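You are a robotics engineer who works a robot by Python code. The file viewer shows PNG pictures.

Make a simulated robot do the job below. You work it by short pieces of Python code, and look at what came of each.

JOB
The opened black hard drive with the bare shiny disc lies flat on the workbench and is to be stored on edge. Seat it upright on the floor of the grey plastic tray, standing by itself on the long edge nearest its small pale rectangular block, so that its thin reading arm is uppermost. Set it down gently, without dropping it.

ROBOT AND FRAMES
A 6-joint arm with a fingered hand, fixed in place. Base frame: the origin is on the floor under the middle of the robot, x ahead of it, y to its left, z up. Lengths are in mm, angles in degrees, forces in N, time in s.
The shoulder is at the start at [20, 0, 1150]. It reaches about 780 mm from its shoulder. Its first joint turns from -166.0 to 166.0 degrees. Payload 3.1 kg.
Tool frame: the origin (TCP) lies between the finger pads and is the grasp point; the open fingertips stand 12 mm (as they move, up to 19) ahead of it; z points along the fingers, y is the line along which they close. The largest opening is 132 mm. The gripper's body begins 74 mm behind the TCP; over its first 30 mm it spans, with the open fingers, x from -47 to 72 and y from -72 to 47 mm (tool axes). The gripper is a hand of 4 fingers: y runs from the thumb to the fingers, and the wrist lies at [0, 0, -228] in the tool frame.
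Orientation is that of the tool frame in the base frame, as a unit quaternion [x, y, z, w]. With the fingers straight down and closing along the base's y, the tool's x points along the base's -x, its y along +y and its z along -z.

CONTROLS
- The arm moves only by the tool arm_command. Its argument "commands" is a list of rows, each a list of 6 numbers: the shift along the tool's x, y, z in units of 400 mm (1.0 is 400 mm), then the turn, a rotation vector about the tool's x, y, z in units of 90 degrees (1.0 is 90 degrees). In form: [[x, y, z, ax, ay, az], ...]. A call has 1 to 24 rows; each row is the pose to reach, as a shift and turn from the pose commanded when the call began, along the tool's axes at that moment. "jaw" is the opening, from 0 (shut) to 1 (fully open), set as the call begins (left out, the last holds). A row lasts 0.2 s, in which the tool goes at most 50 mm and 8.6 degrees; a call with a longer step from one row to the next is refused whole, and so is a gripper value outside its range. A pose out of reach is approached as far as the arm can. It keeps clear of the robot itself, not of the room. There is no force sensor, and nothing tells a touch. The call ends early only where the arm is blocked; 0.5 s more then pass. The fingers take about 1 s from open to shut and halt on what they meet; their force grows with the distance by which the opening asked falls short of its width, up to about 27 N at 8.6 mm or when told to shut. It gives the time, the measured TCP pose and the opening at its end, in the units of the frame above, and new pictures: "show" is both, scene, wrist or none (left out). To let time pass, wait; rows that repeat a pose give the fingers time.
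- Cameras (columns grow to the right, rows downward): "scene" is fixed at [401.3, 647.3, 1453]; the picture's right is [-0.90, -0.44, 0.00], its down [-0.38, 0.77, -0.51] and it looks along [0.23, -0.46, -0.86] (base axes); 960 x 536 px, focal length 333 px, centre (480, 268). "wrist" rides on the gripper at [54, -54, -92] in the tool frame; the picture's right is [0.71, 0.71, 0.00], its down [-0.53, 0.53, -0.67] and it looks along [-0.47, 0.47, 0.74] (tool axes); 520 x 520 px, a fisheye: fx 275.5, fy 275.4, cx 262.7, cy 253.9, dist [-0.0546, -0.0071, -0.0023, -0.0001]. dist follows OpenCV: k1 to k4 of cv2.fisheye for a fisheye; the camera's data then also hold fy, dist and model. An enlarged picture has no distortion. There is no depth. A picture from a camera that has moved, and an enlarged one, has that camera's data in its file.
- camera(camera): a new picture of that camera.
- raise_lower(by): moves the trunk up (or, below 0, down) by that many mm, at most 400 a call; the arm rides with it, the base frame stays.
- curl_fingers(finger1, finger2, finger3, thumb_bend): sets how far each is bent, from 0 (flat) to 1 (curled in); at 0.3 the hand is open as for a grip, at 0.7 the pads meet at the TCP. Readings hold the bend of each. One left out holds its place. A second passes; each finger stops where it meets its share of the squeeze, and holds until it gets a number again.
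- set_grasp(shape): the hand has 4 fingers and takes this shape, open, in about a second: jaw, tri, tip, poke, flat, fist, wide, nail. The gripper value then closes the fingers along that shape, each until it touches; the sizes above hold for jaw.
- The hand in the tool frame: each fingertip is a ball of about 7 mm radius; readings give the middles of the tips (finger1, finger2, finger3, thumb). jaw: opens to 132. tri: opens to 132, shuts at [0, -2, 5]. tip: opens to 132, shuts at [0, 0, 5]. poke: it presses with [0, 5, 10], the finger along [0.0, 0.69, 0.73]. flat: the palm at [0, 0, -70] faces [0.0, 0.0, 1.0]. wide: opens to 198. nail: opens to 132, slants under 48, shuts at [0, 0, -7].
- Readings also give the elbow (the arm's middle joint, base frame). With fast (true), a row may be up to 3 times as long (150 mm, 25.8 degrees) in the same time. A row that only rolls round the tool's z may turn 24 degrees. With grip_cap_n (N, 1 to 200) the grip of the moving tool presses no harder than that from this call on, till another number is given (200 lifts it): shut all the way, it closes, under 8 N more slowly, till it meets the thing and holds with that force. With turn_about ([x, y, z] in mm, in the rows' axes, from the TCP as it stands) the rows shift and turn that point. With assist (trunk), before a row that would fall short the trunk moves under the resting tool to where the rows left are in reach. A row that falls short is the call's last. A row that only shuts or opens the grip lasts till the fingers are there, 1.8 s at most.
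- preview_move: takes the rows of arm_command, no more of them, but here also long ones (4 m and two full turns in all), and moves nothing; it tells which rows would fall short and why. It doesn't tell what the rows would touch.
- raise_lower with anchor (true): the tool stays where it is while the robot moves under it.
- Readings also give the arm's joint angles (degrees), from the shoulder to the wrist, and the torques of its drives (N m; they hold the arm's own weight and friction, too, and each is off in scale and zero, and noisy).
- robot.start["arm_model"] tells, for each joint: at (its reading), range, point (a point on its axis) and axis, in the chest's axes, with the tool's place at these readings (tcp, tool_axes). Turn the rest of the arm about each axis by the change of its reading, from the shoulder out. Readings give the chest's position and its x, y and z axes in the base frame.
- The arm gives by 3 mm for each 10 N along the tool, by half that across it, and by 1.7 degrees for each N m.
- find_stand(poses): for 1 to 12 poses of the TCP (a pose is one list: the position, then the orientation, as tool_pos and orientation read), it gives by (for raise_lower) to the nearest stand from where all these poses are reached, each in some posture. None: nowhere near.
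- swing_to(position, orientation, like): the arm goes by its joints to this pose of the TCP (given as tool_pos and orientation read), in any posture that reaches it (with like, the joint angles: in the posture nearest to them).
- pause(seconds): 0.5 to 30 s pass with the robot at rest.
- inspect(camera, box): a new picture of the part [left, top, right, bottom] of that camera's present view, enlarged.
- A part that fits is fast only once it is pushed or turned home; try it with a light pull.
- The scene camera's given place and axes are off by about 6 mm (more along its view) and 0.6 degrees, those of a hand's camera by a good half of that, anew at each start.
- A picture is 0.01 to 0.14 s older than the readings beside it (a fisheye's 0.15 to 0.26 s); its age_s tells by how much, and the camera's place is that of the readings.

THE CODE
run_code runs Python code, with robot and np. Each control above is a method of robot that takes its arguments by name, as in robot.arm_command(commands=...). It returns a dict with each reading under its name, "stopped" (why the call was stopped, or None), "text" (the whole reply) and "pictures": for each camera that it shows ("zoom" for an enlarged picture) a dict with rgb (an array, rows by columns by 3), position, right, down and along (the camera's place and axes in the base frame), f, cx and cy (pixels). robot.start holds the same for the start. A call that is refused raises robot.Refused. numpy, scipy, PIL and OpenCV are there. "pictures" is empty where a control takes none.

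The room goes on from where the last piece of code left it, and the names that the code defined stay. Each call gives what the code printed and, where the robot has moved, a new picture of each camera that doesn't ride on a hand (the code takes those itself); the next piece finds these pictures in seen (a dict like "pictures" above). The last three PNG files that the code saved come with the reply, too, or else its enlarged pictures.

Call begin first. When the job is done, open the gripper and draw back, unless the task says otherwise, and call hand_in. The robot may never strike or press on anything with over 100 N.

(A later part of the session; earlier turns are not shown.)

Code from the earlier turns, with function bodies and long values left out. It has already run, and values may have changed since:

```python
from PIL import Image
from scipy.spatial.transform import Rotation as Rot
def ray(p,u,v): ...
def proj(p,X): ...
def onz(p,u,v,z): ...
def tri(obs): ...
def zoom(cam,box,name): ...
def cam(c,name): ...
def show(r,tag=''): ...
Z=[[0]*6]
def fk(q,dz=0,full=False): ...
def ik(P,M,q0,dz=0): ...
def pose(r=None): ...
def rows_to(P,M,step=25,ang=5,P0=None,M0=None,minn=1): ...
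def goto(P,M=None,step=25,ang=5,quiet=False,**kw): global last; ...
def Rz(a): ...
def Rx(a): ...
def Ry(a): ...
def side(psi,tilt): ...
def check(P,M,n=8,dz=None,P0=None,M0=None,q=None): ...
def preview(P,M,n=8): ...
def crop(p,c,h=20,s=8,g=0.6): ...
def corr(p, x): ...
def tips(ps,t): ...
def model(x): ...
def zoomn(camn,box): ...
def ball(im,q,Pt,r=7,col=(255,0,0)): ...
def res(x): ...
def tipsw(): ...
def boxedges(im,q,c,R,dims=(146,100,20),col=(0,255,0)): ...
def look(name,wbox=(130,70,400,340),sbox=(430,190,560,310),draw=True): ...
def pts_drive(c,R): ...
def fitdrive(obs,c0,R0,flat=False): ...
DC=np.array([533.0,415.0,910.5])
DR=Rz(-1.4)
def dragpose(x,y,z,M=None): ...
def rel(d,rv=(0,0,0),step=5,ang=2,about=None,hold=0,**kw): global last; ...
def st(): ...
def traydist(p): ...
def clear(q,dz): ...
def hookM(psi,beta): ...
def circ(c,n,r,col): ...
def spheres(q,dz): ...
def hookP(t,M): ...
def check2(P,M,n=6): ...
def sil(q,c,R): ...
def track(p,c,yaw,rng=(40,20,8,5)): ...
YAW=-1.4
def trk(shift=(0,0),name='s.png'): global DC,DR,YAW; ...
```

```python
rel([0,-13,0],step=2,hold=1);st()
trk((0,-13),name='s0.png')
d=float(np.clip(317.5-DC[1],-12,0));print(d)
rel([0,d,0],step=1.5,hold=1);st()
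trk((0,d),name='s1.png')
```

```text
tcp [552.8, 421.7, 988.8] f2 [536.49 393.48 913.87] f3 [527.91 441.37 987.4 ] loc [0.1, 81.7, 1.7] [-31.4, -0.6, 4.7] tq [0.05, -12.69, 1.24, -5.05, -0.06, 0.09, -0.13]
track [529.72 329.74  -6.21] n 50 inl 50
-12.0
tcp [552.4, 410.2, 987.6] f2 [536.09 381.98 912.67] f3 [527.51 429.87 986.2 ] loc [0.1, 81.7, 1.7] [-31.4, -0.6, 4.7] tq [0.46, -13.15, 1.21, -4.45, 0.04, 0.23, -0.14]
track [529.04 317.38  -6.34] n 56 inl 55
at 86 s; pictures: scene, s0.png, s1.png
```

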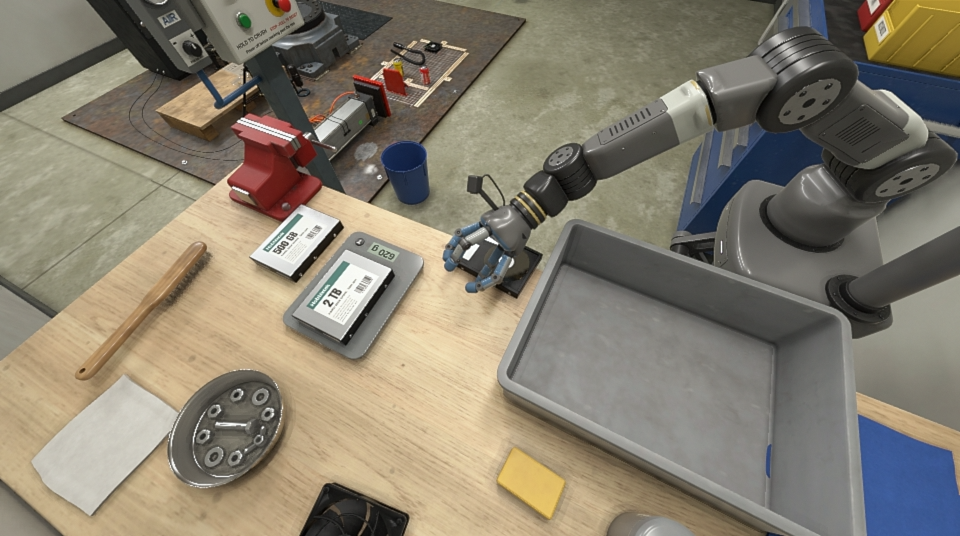

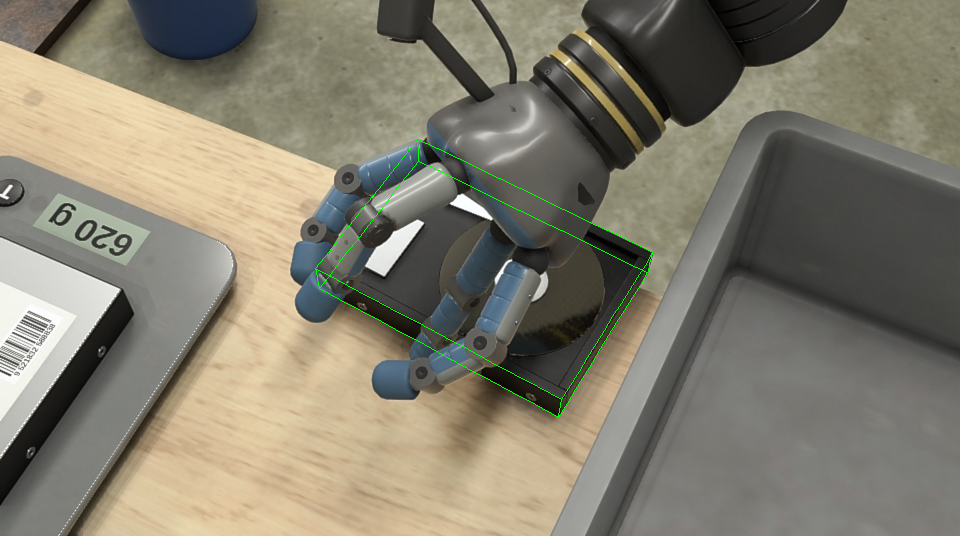

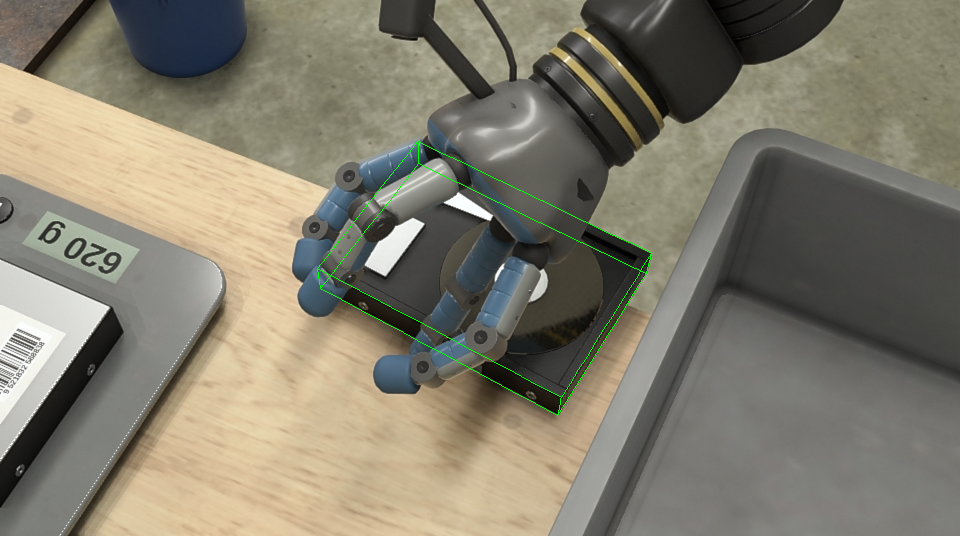

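```python
rel([0,9,0],step=2);st();trk(name='s0.png')
rel([0,3,55],step=8);st()
last=robot.set_grasp(shape='jaw')
P2=np.array([545,215,1030.]);M2=side(6,-22)
check2(P2,M2)
goto(P2,M2,step=15,ang=4,jaw=0.45)
trk(name='s1.png')
```

```text
tcp [553.0, 417.2, 988.0] f2 [535.21 386.25 910.64] f3 [528.08 436.82 986.53] loc [0.0, 85.2, 0.1] [-31.4, -0.6, 4.7] tq [-1.02, -13.8, 1.37, -5.74, 0.25, 0.43, -0.1]
track [529.02 317.34  -6.38] n 54 inl 53
tcp [552.2, 420.1, 1043.7] f2 [534.41 389.15 966.34] f3 [ 527.28  439.72 1042.23] loc [0.0, 85.2, 0.1] [-31.4, -0.6, 4.7] tq [-1.23, -14.04, 1.27, -5.53, 0.3, 0.21, -0.15]
[ 551.  386. 1041.] q [-24.  50.   0.  71.  93.  36.  61.] e 0.0 (np.float64(50.7), 'hand') lowest tip [549. 360. 972.]
[ 550.  352. 1039.] q [-19.  50.   0.  73.  92.  44.  50.] e 0.0 (np.float64(51.7), 'hand') lowest tip [559. 324. 971.]
[ 549.  318. 1037.] q [-14.  51.   0.  73.  88.  52.  41.] e 0.0 (np.float64(56.3), 'hand') lowest tip [569. 290. 972.]
[ 547.  283. 1034.] q [-9. 52.  0. 71. 83. 60. 33.] e 0.0 (np.float64(69.8), 'hand') lowest tip [579. 257. 973.]
[ 546.  249. 1032.] q [-5. 54.  0. 67. 78. 67. 27.] e 0.0 (np.float64(91.6), 'hand') lowest tip [588. 225. 976.]
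[ 545.  215. 1030.] q [-1. 57.  0. 61. 73. 74. 21.] e 0.0 (np.float64(118.0), 'hand') lowest tip [595. 195. 980.]
at [ 546.7  215.6 1028.6] err [ 1.7  0.6 -1.4] ang [ 0.26 -0.07 -0.06] q [-0.5, 56.7, 0.0, 61.5, 73.3, 74.5, 20.4] chest 1090.1
track [528.92 317.28  -6.34] n 108 inl 108
at 93 s; pictures: scene, s0.png, s1.png
```

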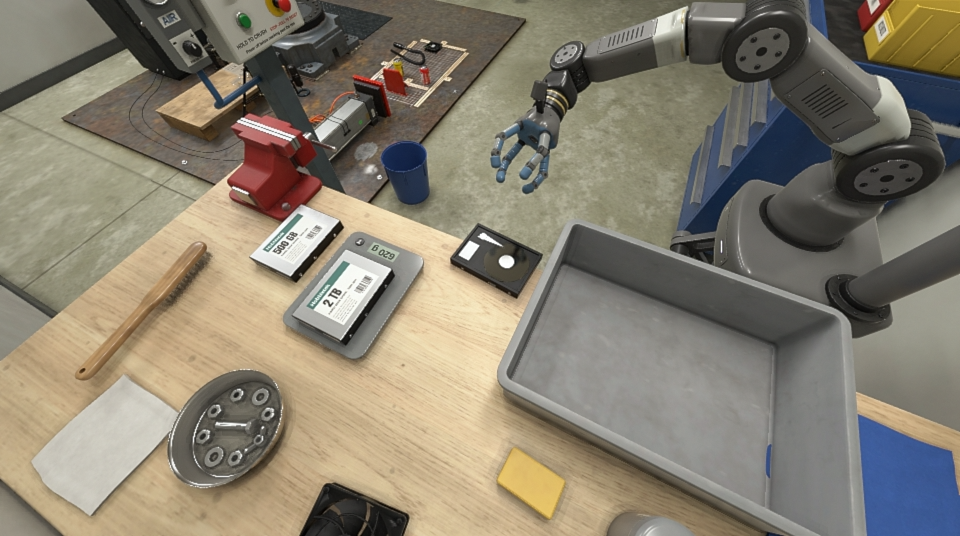

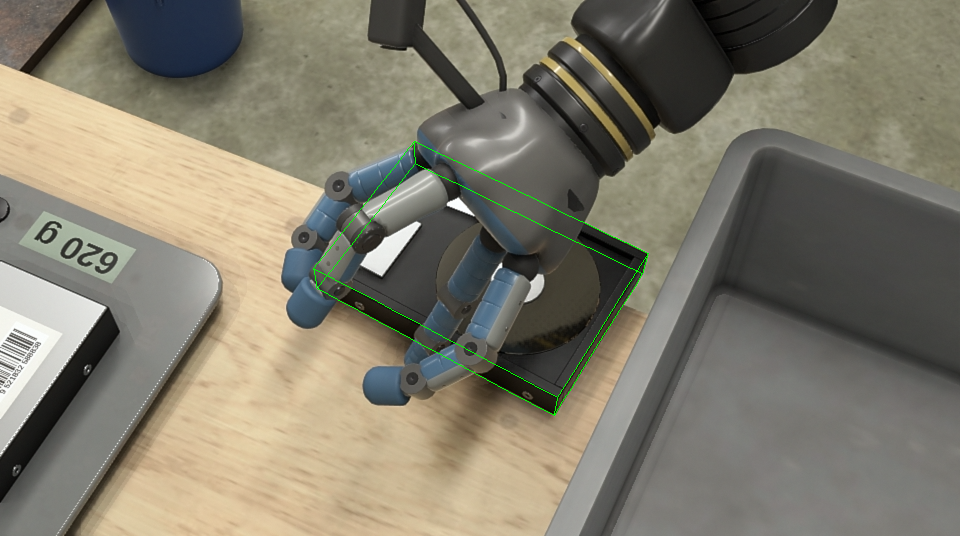

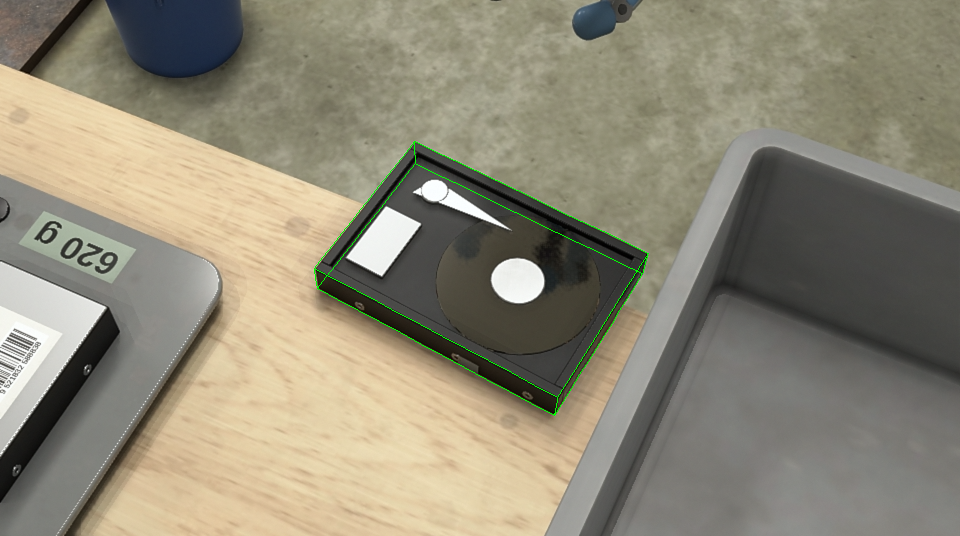

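```python
MG=side(-YAW,7)
G=DC+DR@np.array([16,-36,0.]);PG=G-5*MG[:,2];print(G,PG)
print(ik(PG,MG,last['joint angles'],-190))
last=robot.raise_lower(by=-125)
Ppre=PG-DR@np.array([0,42,0.])
goto(Ppre-DR@np.array([0,15,0.]),MG,step=12,ang=4)
trk(name='s0.png')
goto(Ppre,MG,step=4)
last=robot.pause(seconds=1.0);show(last);print(tipsw())
trk(name='s0.png')
w6,s6=look('a',wbox=(130,90,400,360),sbox=(430,190,570,310))
```

```text
[540.85 279.73 910.5 ] [540.3  274.8  909.89]
(array([ -5.69,  68.88,   0.  ,  60.52, 103.02,  85.2 ,   4.38]), np.float64(6.388602866408529e-12))
at [533.5 218.6 908.1] err [-0.51  0.45 -1.79] ang [-0.19  0.05  0.1 ] q [0.9, 67.2, 0.0, 65.5, 98.6, 90.8, 2.0] chest 965.0
track [528.93 317.25  -6.34] n 108 inl 108
at [535.1 232.  910.5] err [-0.57 -1.06  0.61] ang [-0.19  0.05  0.1 ] q [-0.8, 67.3, 0.0, 64.7, 99.7, 89.5, 2.5] chest 965.0
 t 99.4 pos [535.0, 231.9, 910.2] q [-0.626, -0.221, -0.323, 0.675] gap 58.4 bend [0.52, 0.52, 0.52, 0.52] tips [[35.9, -0.5, 4.8], [-0.3, 35.4, 5.5], [-35.9, -0.1, 5.4], [-0.7, -37.3, 5.4]] stop None
[[560.06 230.92 936.33]
 [560.59 237.67 885.8 ]
 [510.59 242.95 885.7 ]
 [508.52 237.03 936.53]]
track [528.91 317.26  -6.33] n 96 inl 96
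at 99 s; pictures: scene, s0.png, aw.png, as.png
```

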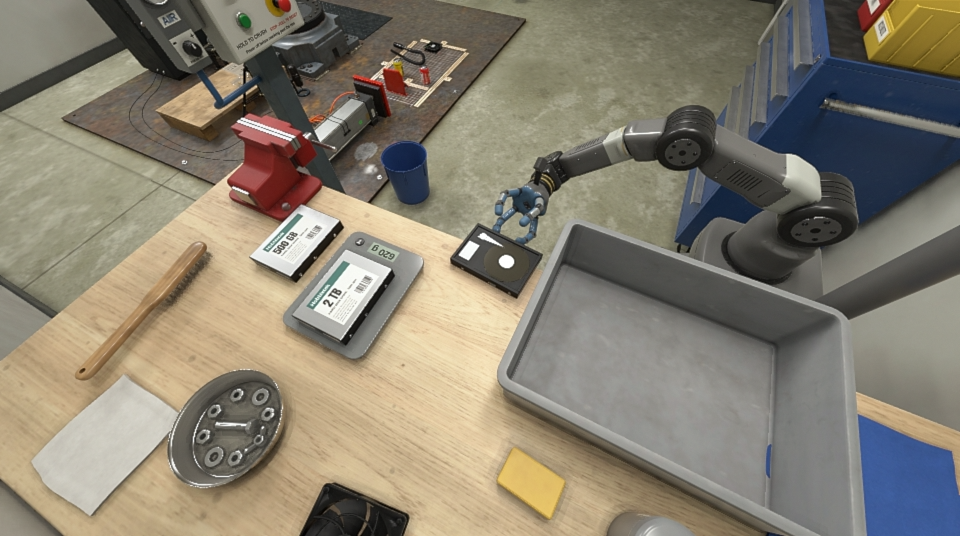

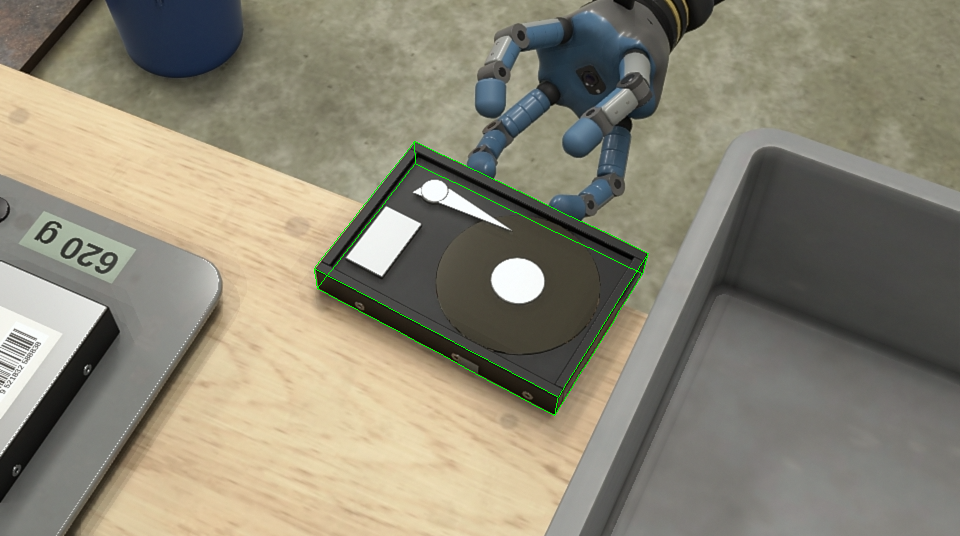

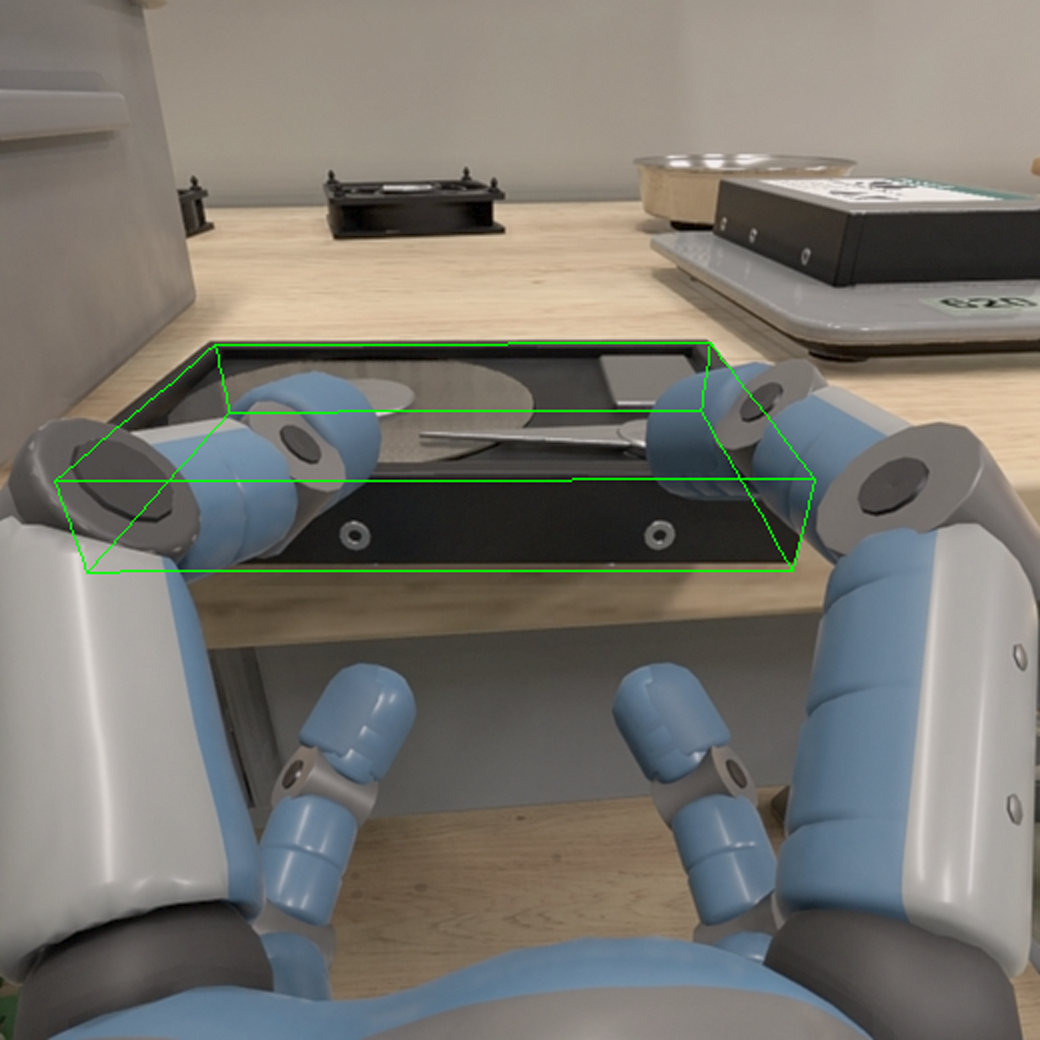

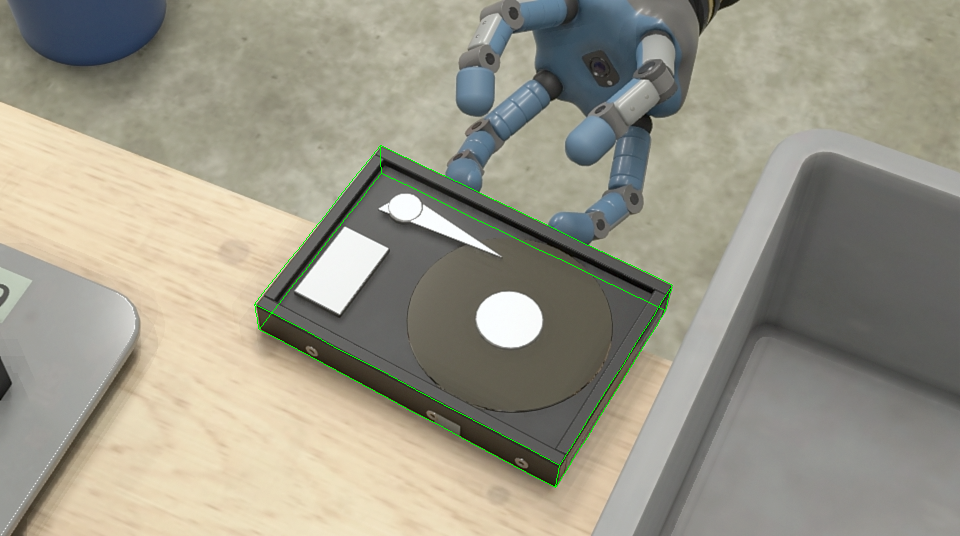

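```python
goto(PG+np.array([0,-15,0.5]),MG,step=4); trk(name='s0.png')
goto(PG+np.array([0,0.5,0.5]),MG,step=3)
last=robot.pause(seconds=0.5);show(last);print(tipsw())
trk(name='s0.png')
w6,s6=look('a',wbox=(130,90,400,360),sbox=(450,200,560,300))
```

```text
at [541.8 260.4 910.5] err [1.5  0.6  0.11] ang [0.07 0.14 0.13] q [-4.1, 69.1, 0.0, 61.1, 102.1, 86.9, 4.1] chest 965.0
track [528.93 317.26  -6.32] n 103 inl 103
at [539.9 274.9 909.9] err [-0.4  -0.4  -0.49] ang [ 0.23  0.04 -0.07] q [-5.8, 68.9, 0.0, 61.7, 103.6, 85.6, 3.0] chest 965.0
 t 103.4 pos [539.9, 274.6, 909.7] q [-0.625, -0.218, -0.326, 0.675] gap 58.4 bend [0.52, 0.52, 0.52, 0.52] tips [[35.9, -0.5, 4.8], [-0.3, 35.4, 5.5], [-35.9, -0.1, 5.4], [-0.7, -37.3, 5.4]] stop None
[[564.94 273.31 935.84]
 [565.54 280.29 885.33]
 [515.58 285.94 885.25]
 [513.45 279.81 936.05]]
track [528.93 317.25  -6.36] n 92 inl 92
at 103 s; pictures: scene, s0.png, aw.png, as.png
```

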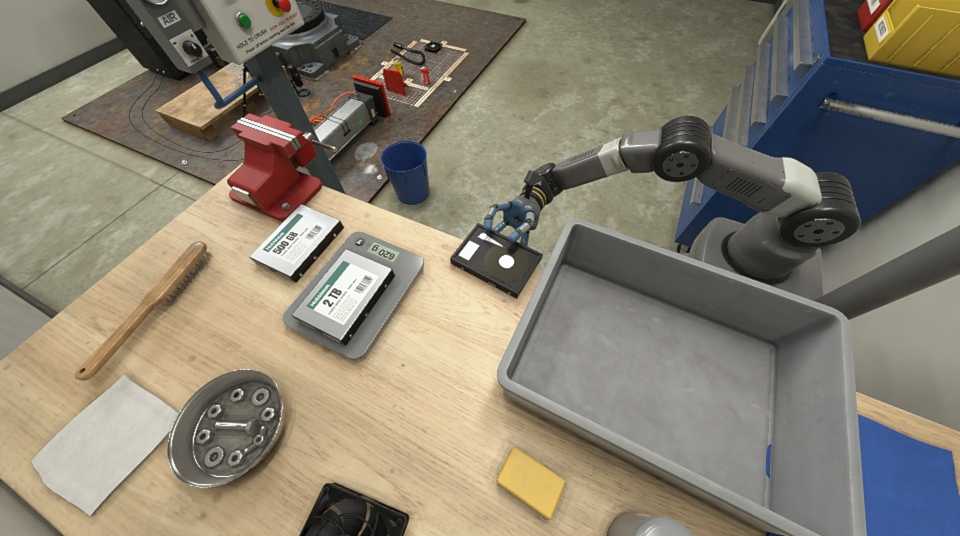

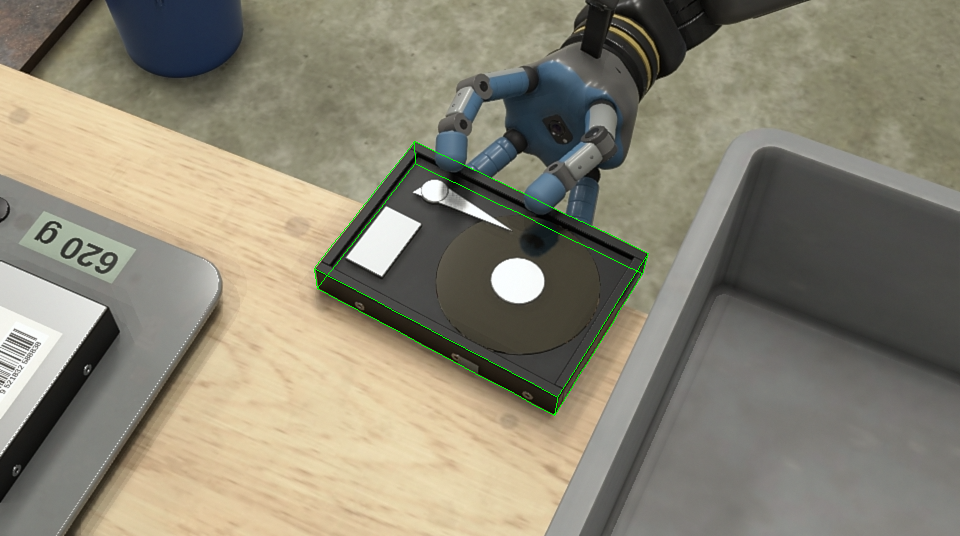

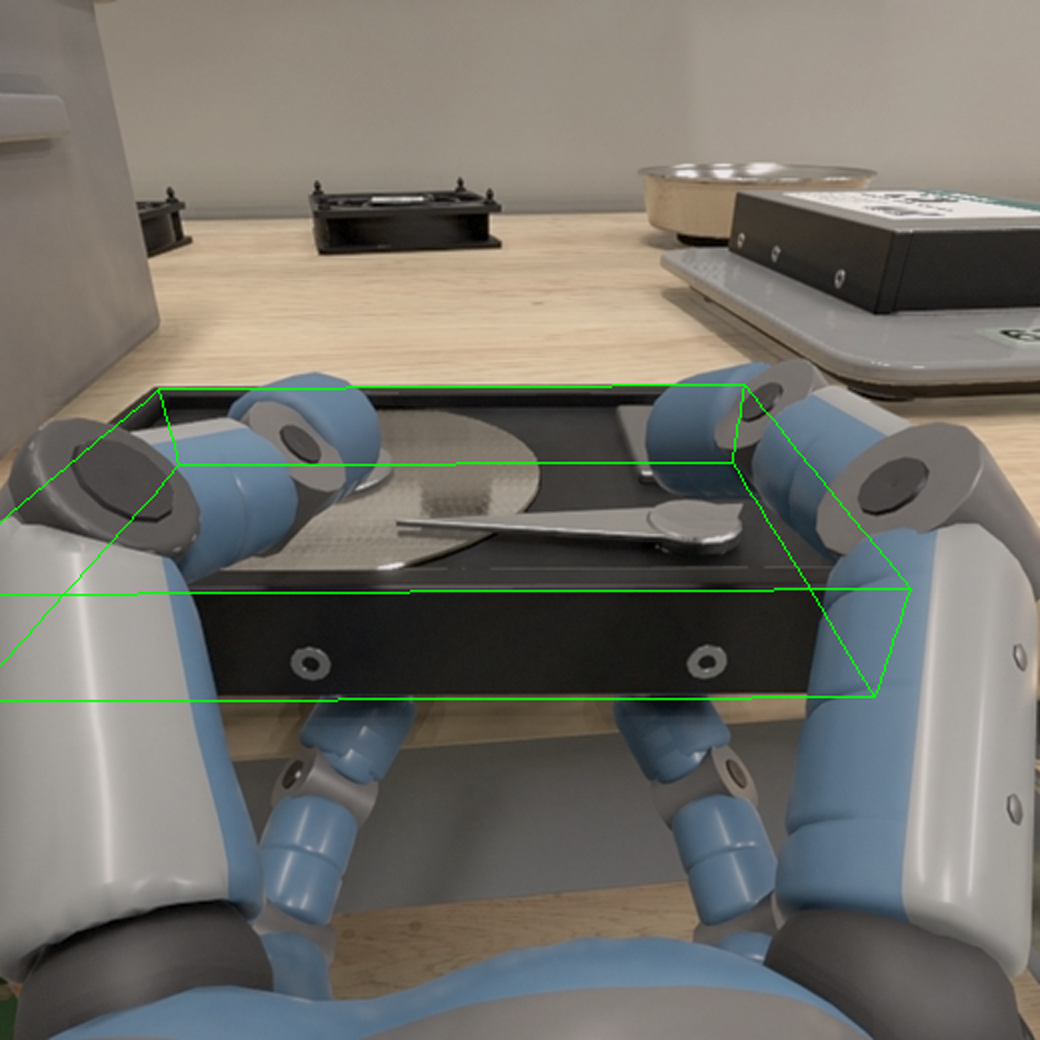

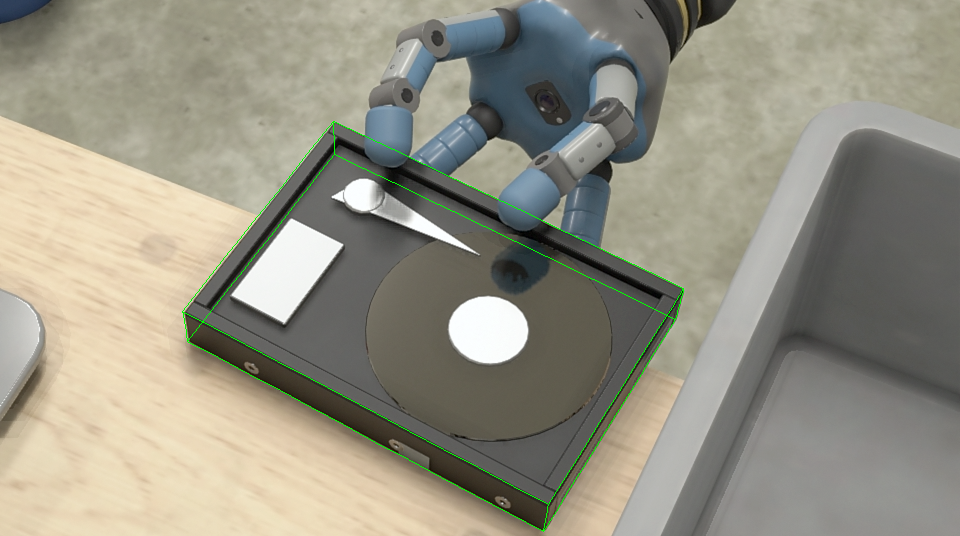

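```python
rel([0.2,2,0.5],step=2,hold=1)
last=robot.arm_command(commands=Z,jaw=0.33);show(last);print(tipsw())
last=robot.arm_command(commands=Z*3,jaw=0.0);show(last);print(tipsw())
last=robot.pause(seconds=1.0);show(last);print(tipsw(),last['joint torques'])
trk(name='s0.png')
w6,s6=look('a',wbox=(130,90,400,360),sbox=(450,200,560,300))
```

```text
t 105.2 pos [539.8, 276.9, 910.3] q [-0.625, -0.218, -0.326, 0.675] gap 42.4 bend [0.57, 0.57, 0.57, 0.58] tips [[28.1, 0.1, 4.9], [0.9, 28.3, 5.3], [-28.2, -0.1, 5.4], [0.6, -28.3, 5.1]] stop None
[[559.88 277.02 930.56]
 [561.19 282.15 891.73]
 [520.81 286.95 891.25]
 [520.63 281.65 931.21]]
 t 106.7 pos [540.0, 277.1, 909.8] q [-0.626, -0.216, -0.325, 0.675] gap 28.3 bend [0.65, 0.6, 0.61, 0.63] tips [[15.9, -0.7, 3.1], [0.6, 24.2, 5.3], [-23.3, 1.1, 4.5], [0.0, -15.8, 4.1]] stop None
[[550.92 277.48 921.78]
 [558.19 282.34 893.81]
 [525.1  285.46 893.3 ]
 [529.27 281.07 921.44]]
 t 107.7 pos [539.9, 277.1, 909.8] q [-0.627, -0.217, -0.325, 0.674] gap 28.3 bend [0.65, 0.61, 0.61, 0.63] tips [[15.9, -0.7, 3.1], [0.6, 24.2, 5.3], [-23.3, 1.1, 4.5], [0.0, -15.8, 4.1]] stop None
[[550.8  277.52 921.79]
 [558.11 282.29 893.82]
 [525.01 285.41 893.25]
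 [529.15 281.1  921.41]] [-0.48, -15.41, 1.17, -5.5, 0.87, 1.03, -0.16]
track [529.   317.15  -6.59] n 63 inl 53
at 108 s; pictures: scene, s0.png, aw.png, as.png
```

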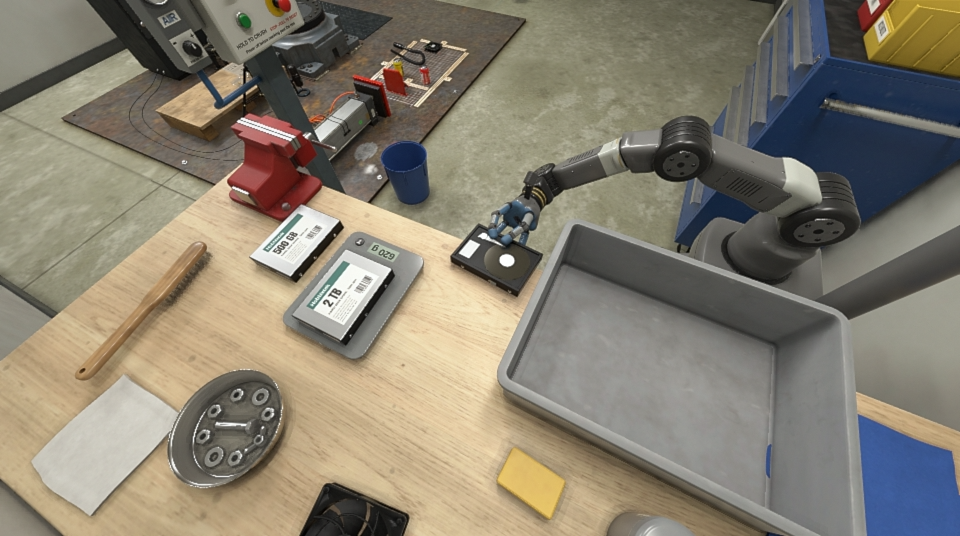

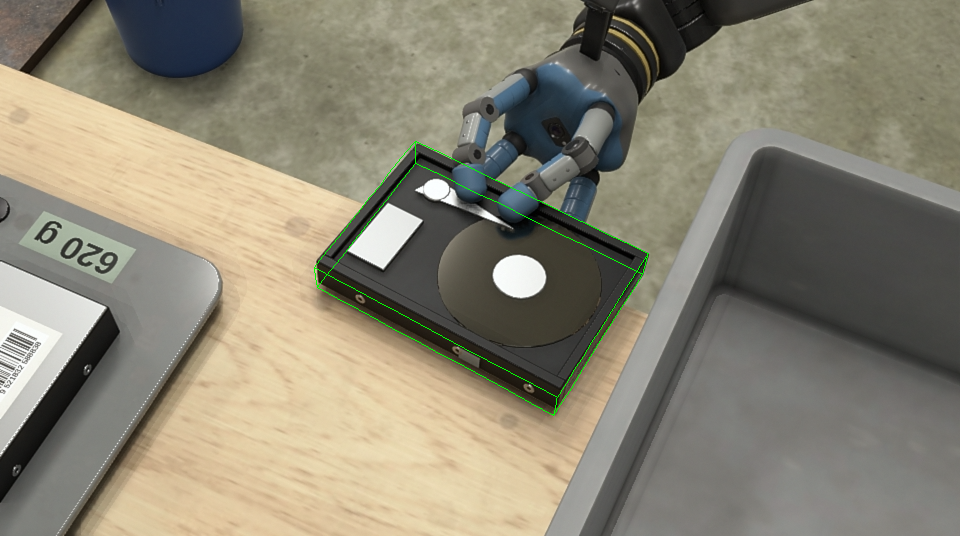

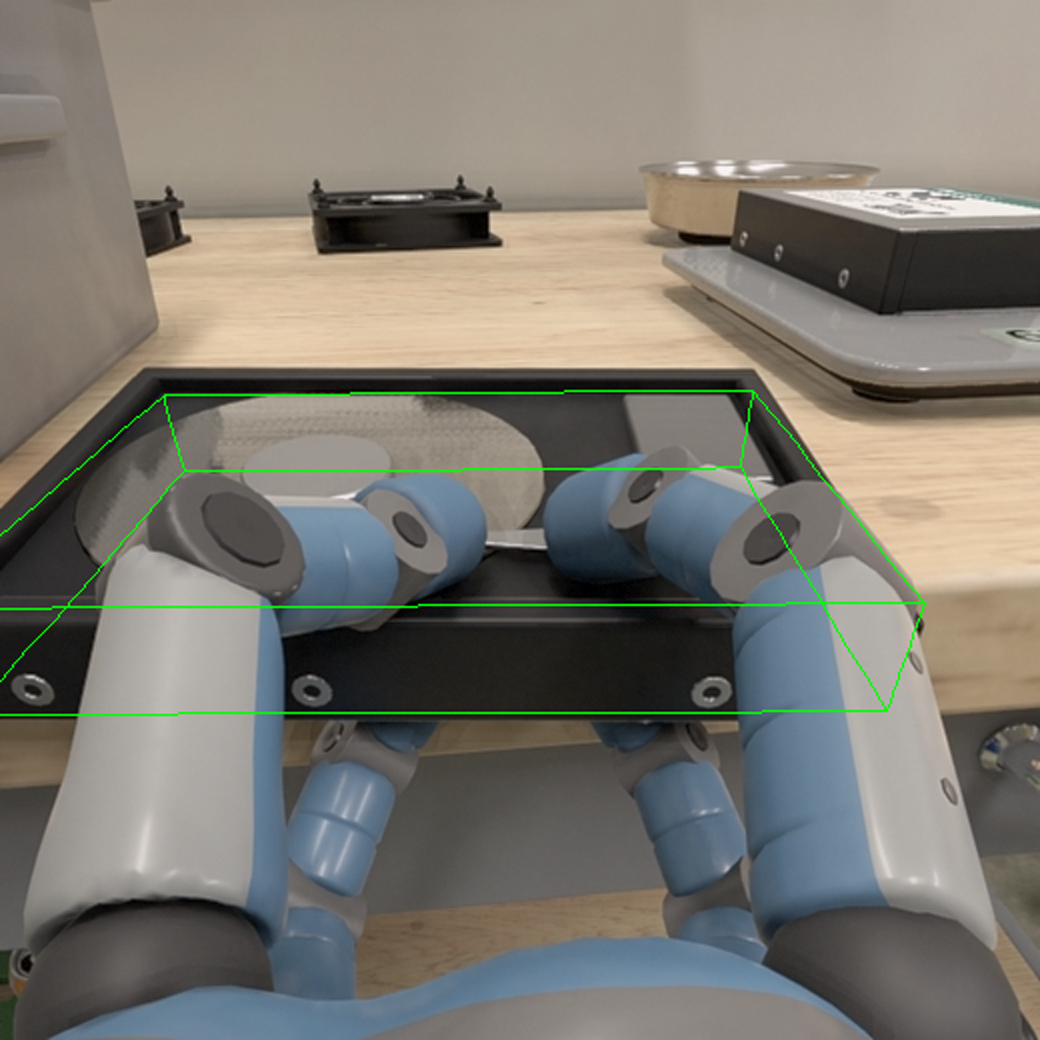

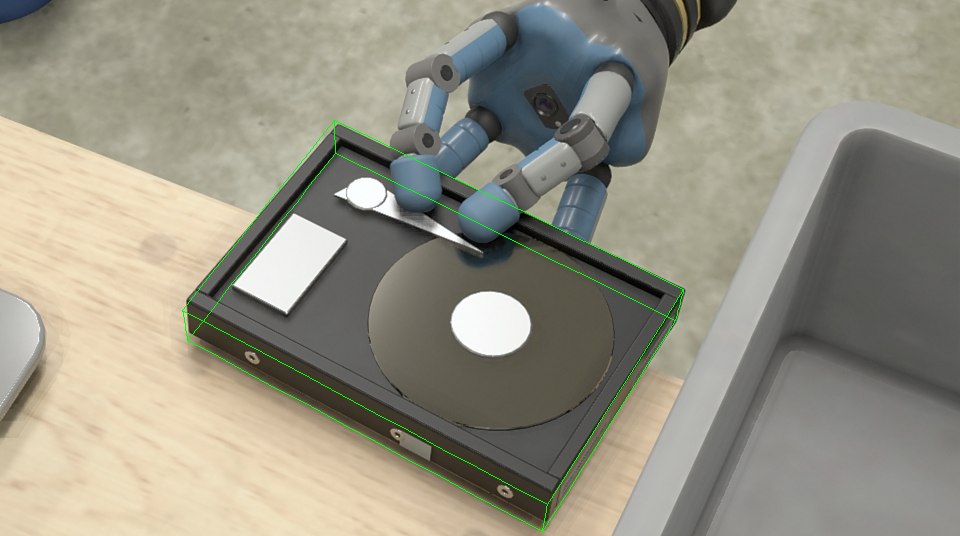

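```python
def inhand():
    w=zoomn('wrist',[130,90,400,360]);return w
h0=inhand()
rel([0,0,12],step=2,hold=1);show(last)
h1=inhand()
last=robot.pause(seconds=3.0);show(last);print(last['joint torques'])
h2=inhand()
Image.fromarray(np.hstack([(255*(h['rgb']/255.)**.7).astype(np.uint8) for h in (h0,h1,h2)])).save('h.png')
w6,s6=look('a',wbox=(110,90,400,380),sbox=(440,200,560,310),draw=False)
```

```text
t 109.6 pos [541.1, 278.5, 923.2] q [-0.626, -0.219, -0.325, 0.675] gap 28.2 bend [0.65, 0.61, 0.61, 0.63] tips [[15.9, -0.7, 3.1], [0.6, 24.2, 5.3], [-23.3, 1.1, 4.5], [0.0, -15.8, 4.1]] stop None
 t 112.6 pos [541.1, 278.5, 923.2] q [-0.626, -0.219, -0.325, 0.675] gap 27.9 bend [0.65, 0.61, 0.61, 0.63] tips [[15.9, -0.7, 3.1], [0.6, 24.2, 5.3], [-23.3, 1.1, 4.5], [0.0, -15.8, 4.1]] stop None
[-0.88, -16.28, 1.39, -6.02, 1.28, 1.25, -0.03]
at 113 s; pictures: scene, h.png, aw.png, as.png
```

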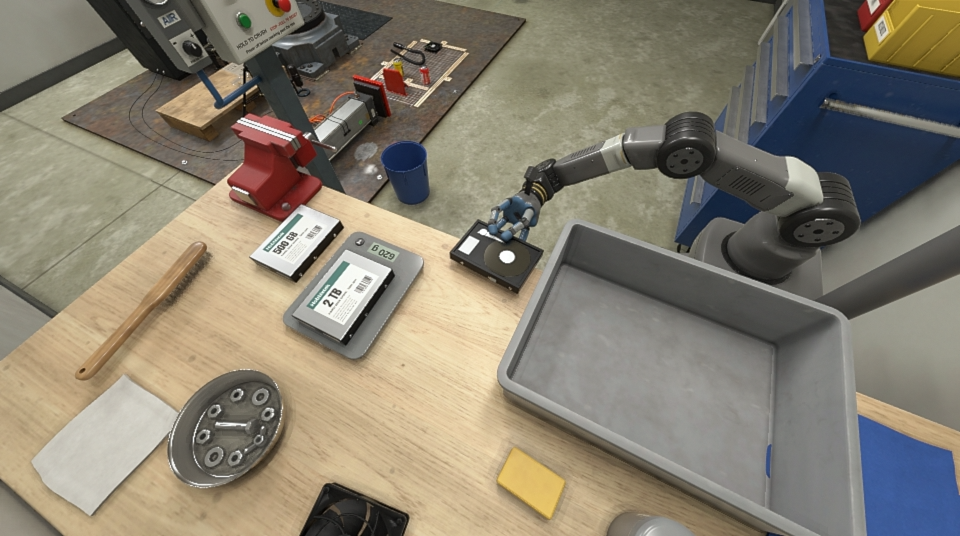

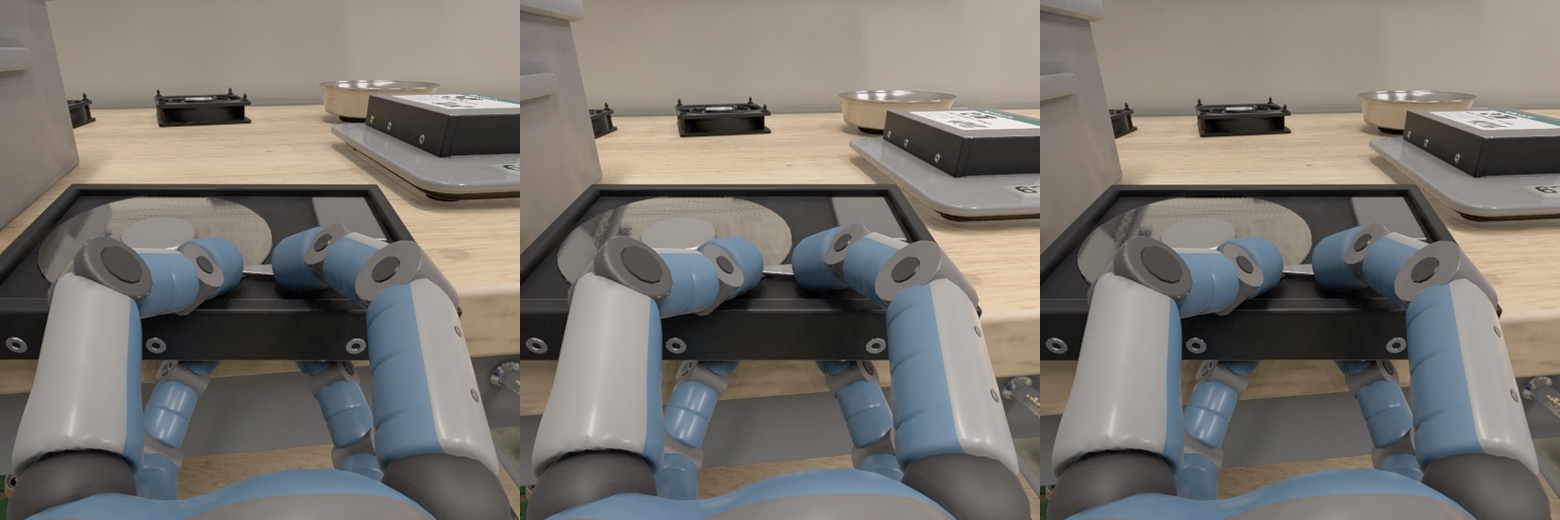

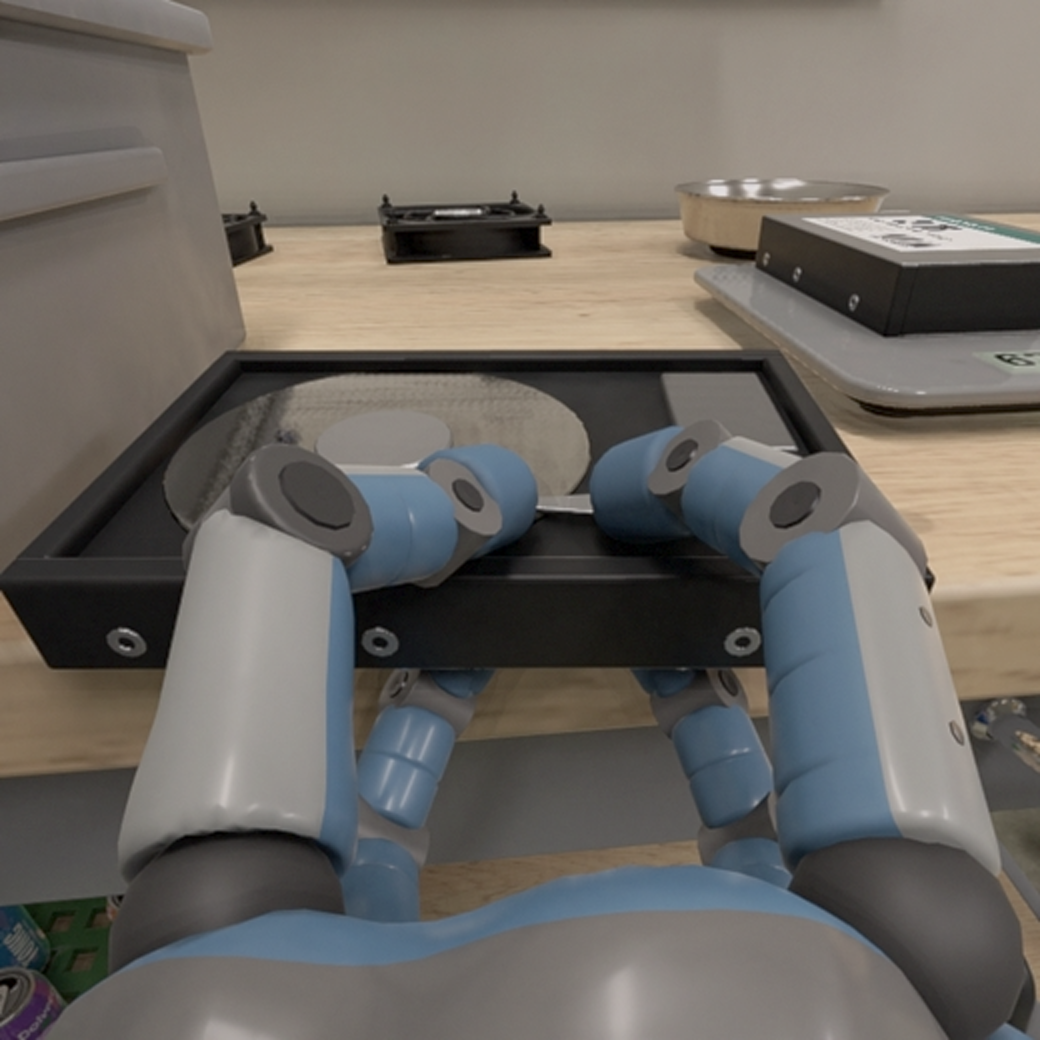

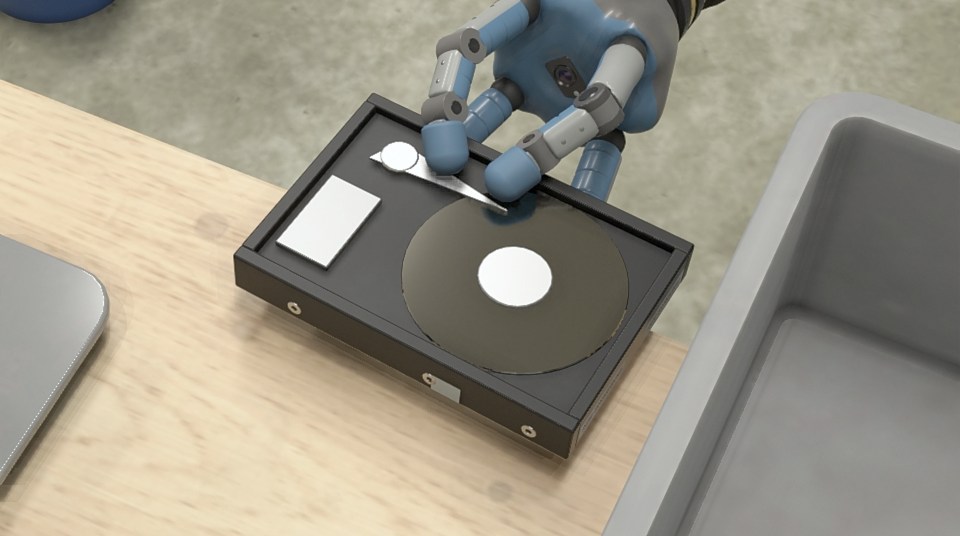

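```python
_pd=pts_drive
def pts_drive(c,R):
    m=_pd(c,R); m['scr']=np.array(c)+R@np.array([-15.1,-50.1,-1.7]); return m
c,R=fitdrive([(w6,0,dict(C=(113.5,175),D=(389.5,175),B=(0,287),b=(24.5,333.5),hub=(192.5,219),scr=(189.5,320.5))),(s6,1,dict(A=(372,93),B=(694,245),C=(573,430),D=(234,254),c=(567,458),d=(237,287),hub=(515,276),piv=(399,156)))],DC,DR)
P,M=pose(); cH=M.T@(c-P); RH=M.T@R; print(cH,RH)
def held(P=None,M=None):
    if P is None: P,M=pose()
    return P+M@cH,M@RH
def corners(P=None,M=None):
    m=pts_drive(*held(P,M)); return np.array([m[k] for k in 'ABCDabcd'])
def dclear(P,M):
    c,R=held(P,M);g=np.array([[u,v,w] for u in np.linspace(-73,73,9) for v in np.linspace(-50,50,5) for w in (-10,10)])@R.T+c
    return round(min(traydist(x) for x in g),1),round(g[:,2].min(),1)
def check3(P0,M0,P,M,q,dz,n=5):
    rv=Rot.from_matrix(M0.T@M).as_rotvec()
    for i in range(1,n+1):
        s=i/n;p=P0+s*(np.array(P)-P0);m=M0@Rot.from_rotvec(rv*s).as_matrix()
        q,e=ik(p,m,q,dz)
        print(p.round(0),'q',q.round(0),'e',round(e,1),clear(q,dz),'drive',dclear(p,m))
    return q
RF=Rz(-6)@Rx(-90); MF=RF@RH.T; print(MF[:,2])
W1p,W1m=np.array([550,295,975.]),side(6.3,-20)
W2p,W2m=np.array([500,335,1140.]),side(6.3,-42)
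W3p,W3m=np.array([380,385,1150.]),side(6.3,-65)
W4p,W4m=np.array([260,395,1140.]),MF
q=check3(P,M,W1p,W1m,last['joint angles'],-184);print()
q=check3(W1p+[0,0,190],W1m,W2p,W2m,q,6);print()
q=check3(W2p,W2m,W3p,W3m,q,6);print()
q=check3(W3p,W3m,W4p,W4m,q,6);print()
q=check3(W4p,W4m,W4p-[0,0,150],W4m,q,6);print()
```

```text
drive centre [527.75 316.4  924.62] euler zyx [-6.49  0.88  4.3 ] rms 1.29
[-14.48 -10.27  36.07] [[ 0.7  -0.03  0.72]
 [ 0.72  0.03 -0.7 ]
 [-0.    1.    0.05]]
[ 0.    0.05 -1.  ]
[543. 282. 934.] q [-6. 64.  0. 61. 99. 81.  9.] e 0.0 (np.float64(70.5), 'hand') drive (np.float64(20.1), np.float64(919.5))
[545. 285. 944.] q [-7. 61.  0. 61. 94. 77. 14.] e 0.0 (np.float64(70.4), 'hand') drive (np.float64(21.8), np.float64(921.9))
[546. 288. 954.] q [-7. 58.  0. 59. 88. 74. 19.] e 0.0 (np.float64(70.1), 'hand') drive (np.float64(23.5), np.float64(924.4))
[548. 292. 965.] q [-8. 56.  0. 56. 81. 71. 26.] e 0.0 (np.float64(69.8), 'hand') drive (np.float64(25.2), np.float64(927.3))
[550. 295. 975.] q [-9. 55.  0. 51. 74. 70. 35.] e 0.0 (np.float64(69.5), 'hand') drive (np.float64(27.0), np.float64(930.4))

[ 540.  303. 1160.] q [-11.  53.   0.  54.  70.  68.  37.] e 0.0 (np.float64(157.0), 'hand') drive (np.float64(94.6), np.float64(1109.8))
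[ 530.  311. 1155.] q [-13.  50.   0.  56.  65.  66.  40.] e 0.0 (np.float64(152.1), 'hand') drive (np.float64(81.9), np.float64(1099.5))
[ 520.  319. 1150.] q [-15.  48.   0.  57.  60.  64.  43.] e 0.0 (np.float64(147.9), 'hand') drive (np.float64(70.4), np.float64(1089.6))
[ 510.  327. 1145.] q [-17.  47.   0.  58.  55.  63.  48.] e 0.0 (np.float64(144.6), 'hand') drive (np.float64(60.4), np.float64(1080.0))
[ 500.  335. 1140.] q [-20.  46.   0.  58.  49.  62.  52.] e 0.0 (np.float64(141.5), 'hand') drive (np.float64(51.0), np.float64(1070.7))

[ 476.  345. 1142.] q [-23.  42.   0.  62.  44.  60.  58.] e 0.0 (np.float64(142.3), 'hand') drive (np.float64(48.6), np.float64(1068.7))
[ 452.  355. 1144.] q [-27.  39.   0.  64.  37.  59.  64.] e 0.0 (np.float64(145.7), 'hand') drive (np.float64(46.9), np.float64(1067.2))
[ 428.  365. 1146.] q [-31.  36.   0.  66.  31.  60.  71.] e 0.0 (np.float64(151.4), 'hand') drive (np.float64(45.6), np.float64(1066.2))
[ 404.  375. 1148.] q [-35.  35.   0.  66.  25.  61.  78.] e 0.0 (np.float64(157.3), 'hand') drive (np.float64(44.9), np.float64(1065.7))
[ 380.  385. 1150.] q [-40.  34.   0.  65.  19.  64.  85.] e 0.0 (np.float64(162.6), 'hand') drive (np.float64(44.8), np.float64(1065.7))

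[ 356.  387. 1148.] q [-43.  33.   0.  66.  14.  66.  90.] e 0.0 (np.float64(163.3), 'hand') drive (np.float64(41.3), np.float64(1062.3))
[ 332.  389. 1146.] q [-47.  32.   0.  66.  10.  69.  95.] e 0.0 (np.float64(163.5), 'hand') drive (np.float64(38.5), np.float64(1059.5))
[ 308.  391. 1144.] q [-50.  32.   0.  65.   7.  73. 100.] e 0.0 (np.float64(163.2), 'hand') drive (np.float64(36.1), np.float64(1057.1))
[ 284.  393. 1142.] q [-54.  33.   0.  64.   4.  77. 104.] e 0.0 (np.float64(162.3), 'hand') drive (np.float64(34.2), np.float64(1055.2))
[ 260.  395. 1140.] q [-58.  34.   0.  63.   1.  81. 108.] e 0.0 (np.float64(160.9), 'hand') drive (np.float64(32.9), np.float64(1053.9))

[ 260.  395. 1110.] q [-58.  34.   0.  68.   1.  75. 108.] e 0.0 (np.float64(130.9), 'hand') drive (np.float64(2.9), np.float64(1023.9))
[ 260.  395. 1080.] q [-58.  35.   0.  73.   1.  69. 108.] e 0.0 (np.float64(100.9), 'hand') drive (np.float64(0.0), np.float64(993.9))
[ 260.  395. 1050.] q [-58.  37.   0.  77.   1.  64. 107.] e 0.0 (np.float64(70.9), 'hand') drive (np.float64(0.0), np.float64(963.9))
[ 260.  395. 1020.] q [-58.  39.   0.  79.   2.  59. 107.] e 0.0 (np.float64(40.9), 'hand') drive (np.float64(0.0), np.float64(933.9))
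[260. 395. 990.] q [-58.  42.   0.  81.   2.  54. 107.] e 0.0 (np.float64(10.9), 'hand') drive (np.float64(0.0), np.float64(903.9))
at 113 s; pictures: none, as the robot has not moved
```

```python
goto(W1p,W1m,step=5,ang=2)
h1=inhand();show(last)
last=robot.raise_lower(by=60);show(last)
h2=inhand()
Image.fromarray(np.hstack([(255*(h['rgb']/255.)**.7).astype(np.uint8) for h in (h0,h1,h2)])).save('h.png')
```

```text
at [548.9 292.  975.9] err [-1.1 -3.   0.9] ang [ 0.23  0.08 -0.38] q [-9.0, 53.6, 0.0, 53.5, 74.7, 70.1, 33.4] chest 965.0
 t 115.9 pos [548.9, 292.0, 975.9] q [0.773, 0.268, 0.25, -0.518] gap 27.7 bend [0.64, 0.61, 0.61, 0.63] tips [[17.0, 0.2, 5.7], [0.6, 21.7, 3.8], [-22.6, -0.6, 3.7], [0.0, -15.8, 4.1]] stop None
 t 117.2 pos [550.0, 294.0, 1034.9] q [0.773, 0.268, 0.248, -0.519] gap 27.7 bend [0.64, 0.61, 0.61, 0.63] tips [[17.0, 0.2, 5.7], [0.6, 21.7, 3.8], [-22.6, -0.6, 3.7], [0.0, -15.8, 4.1]] stop None
at 117 s; pictures: scene, h.png
```

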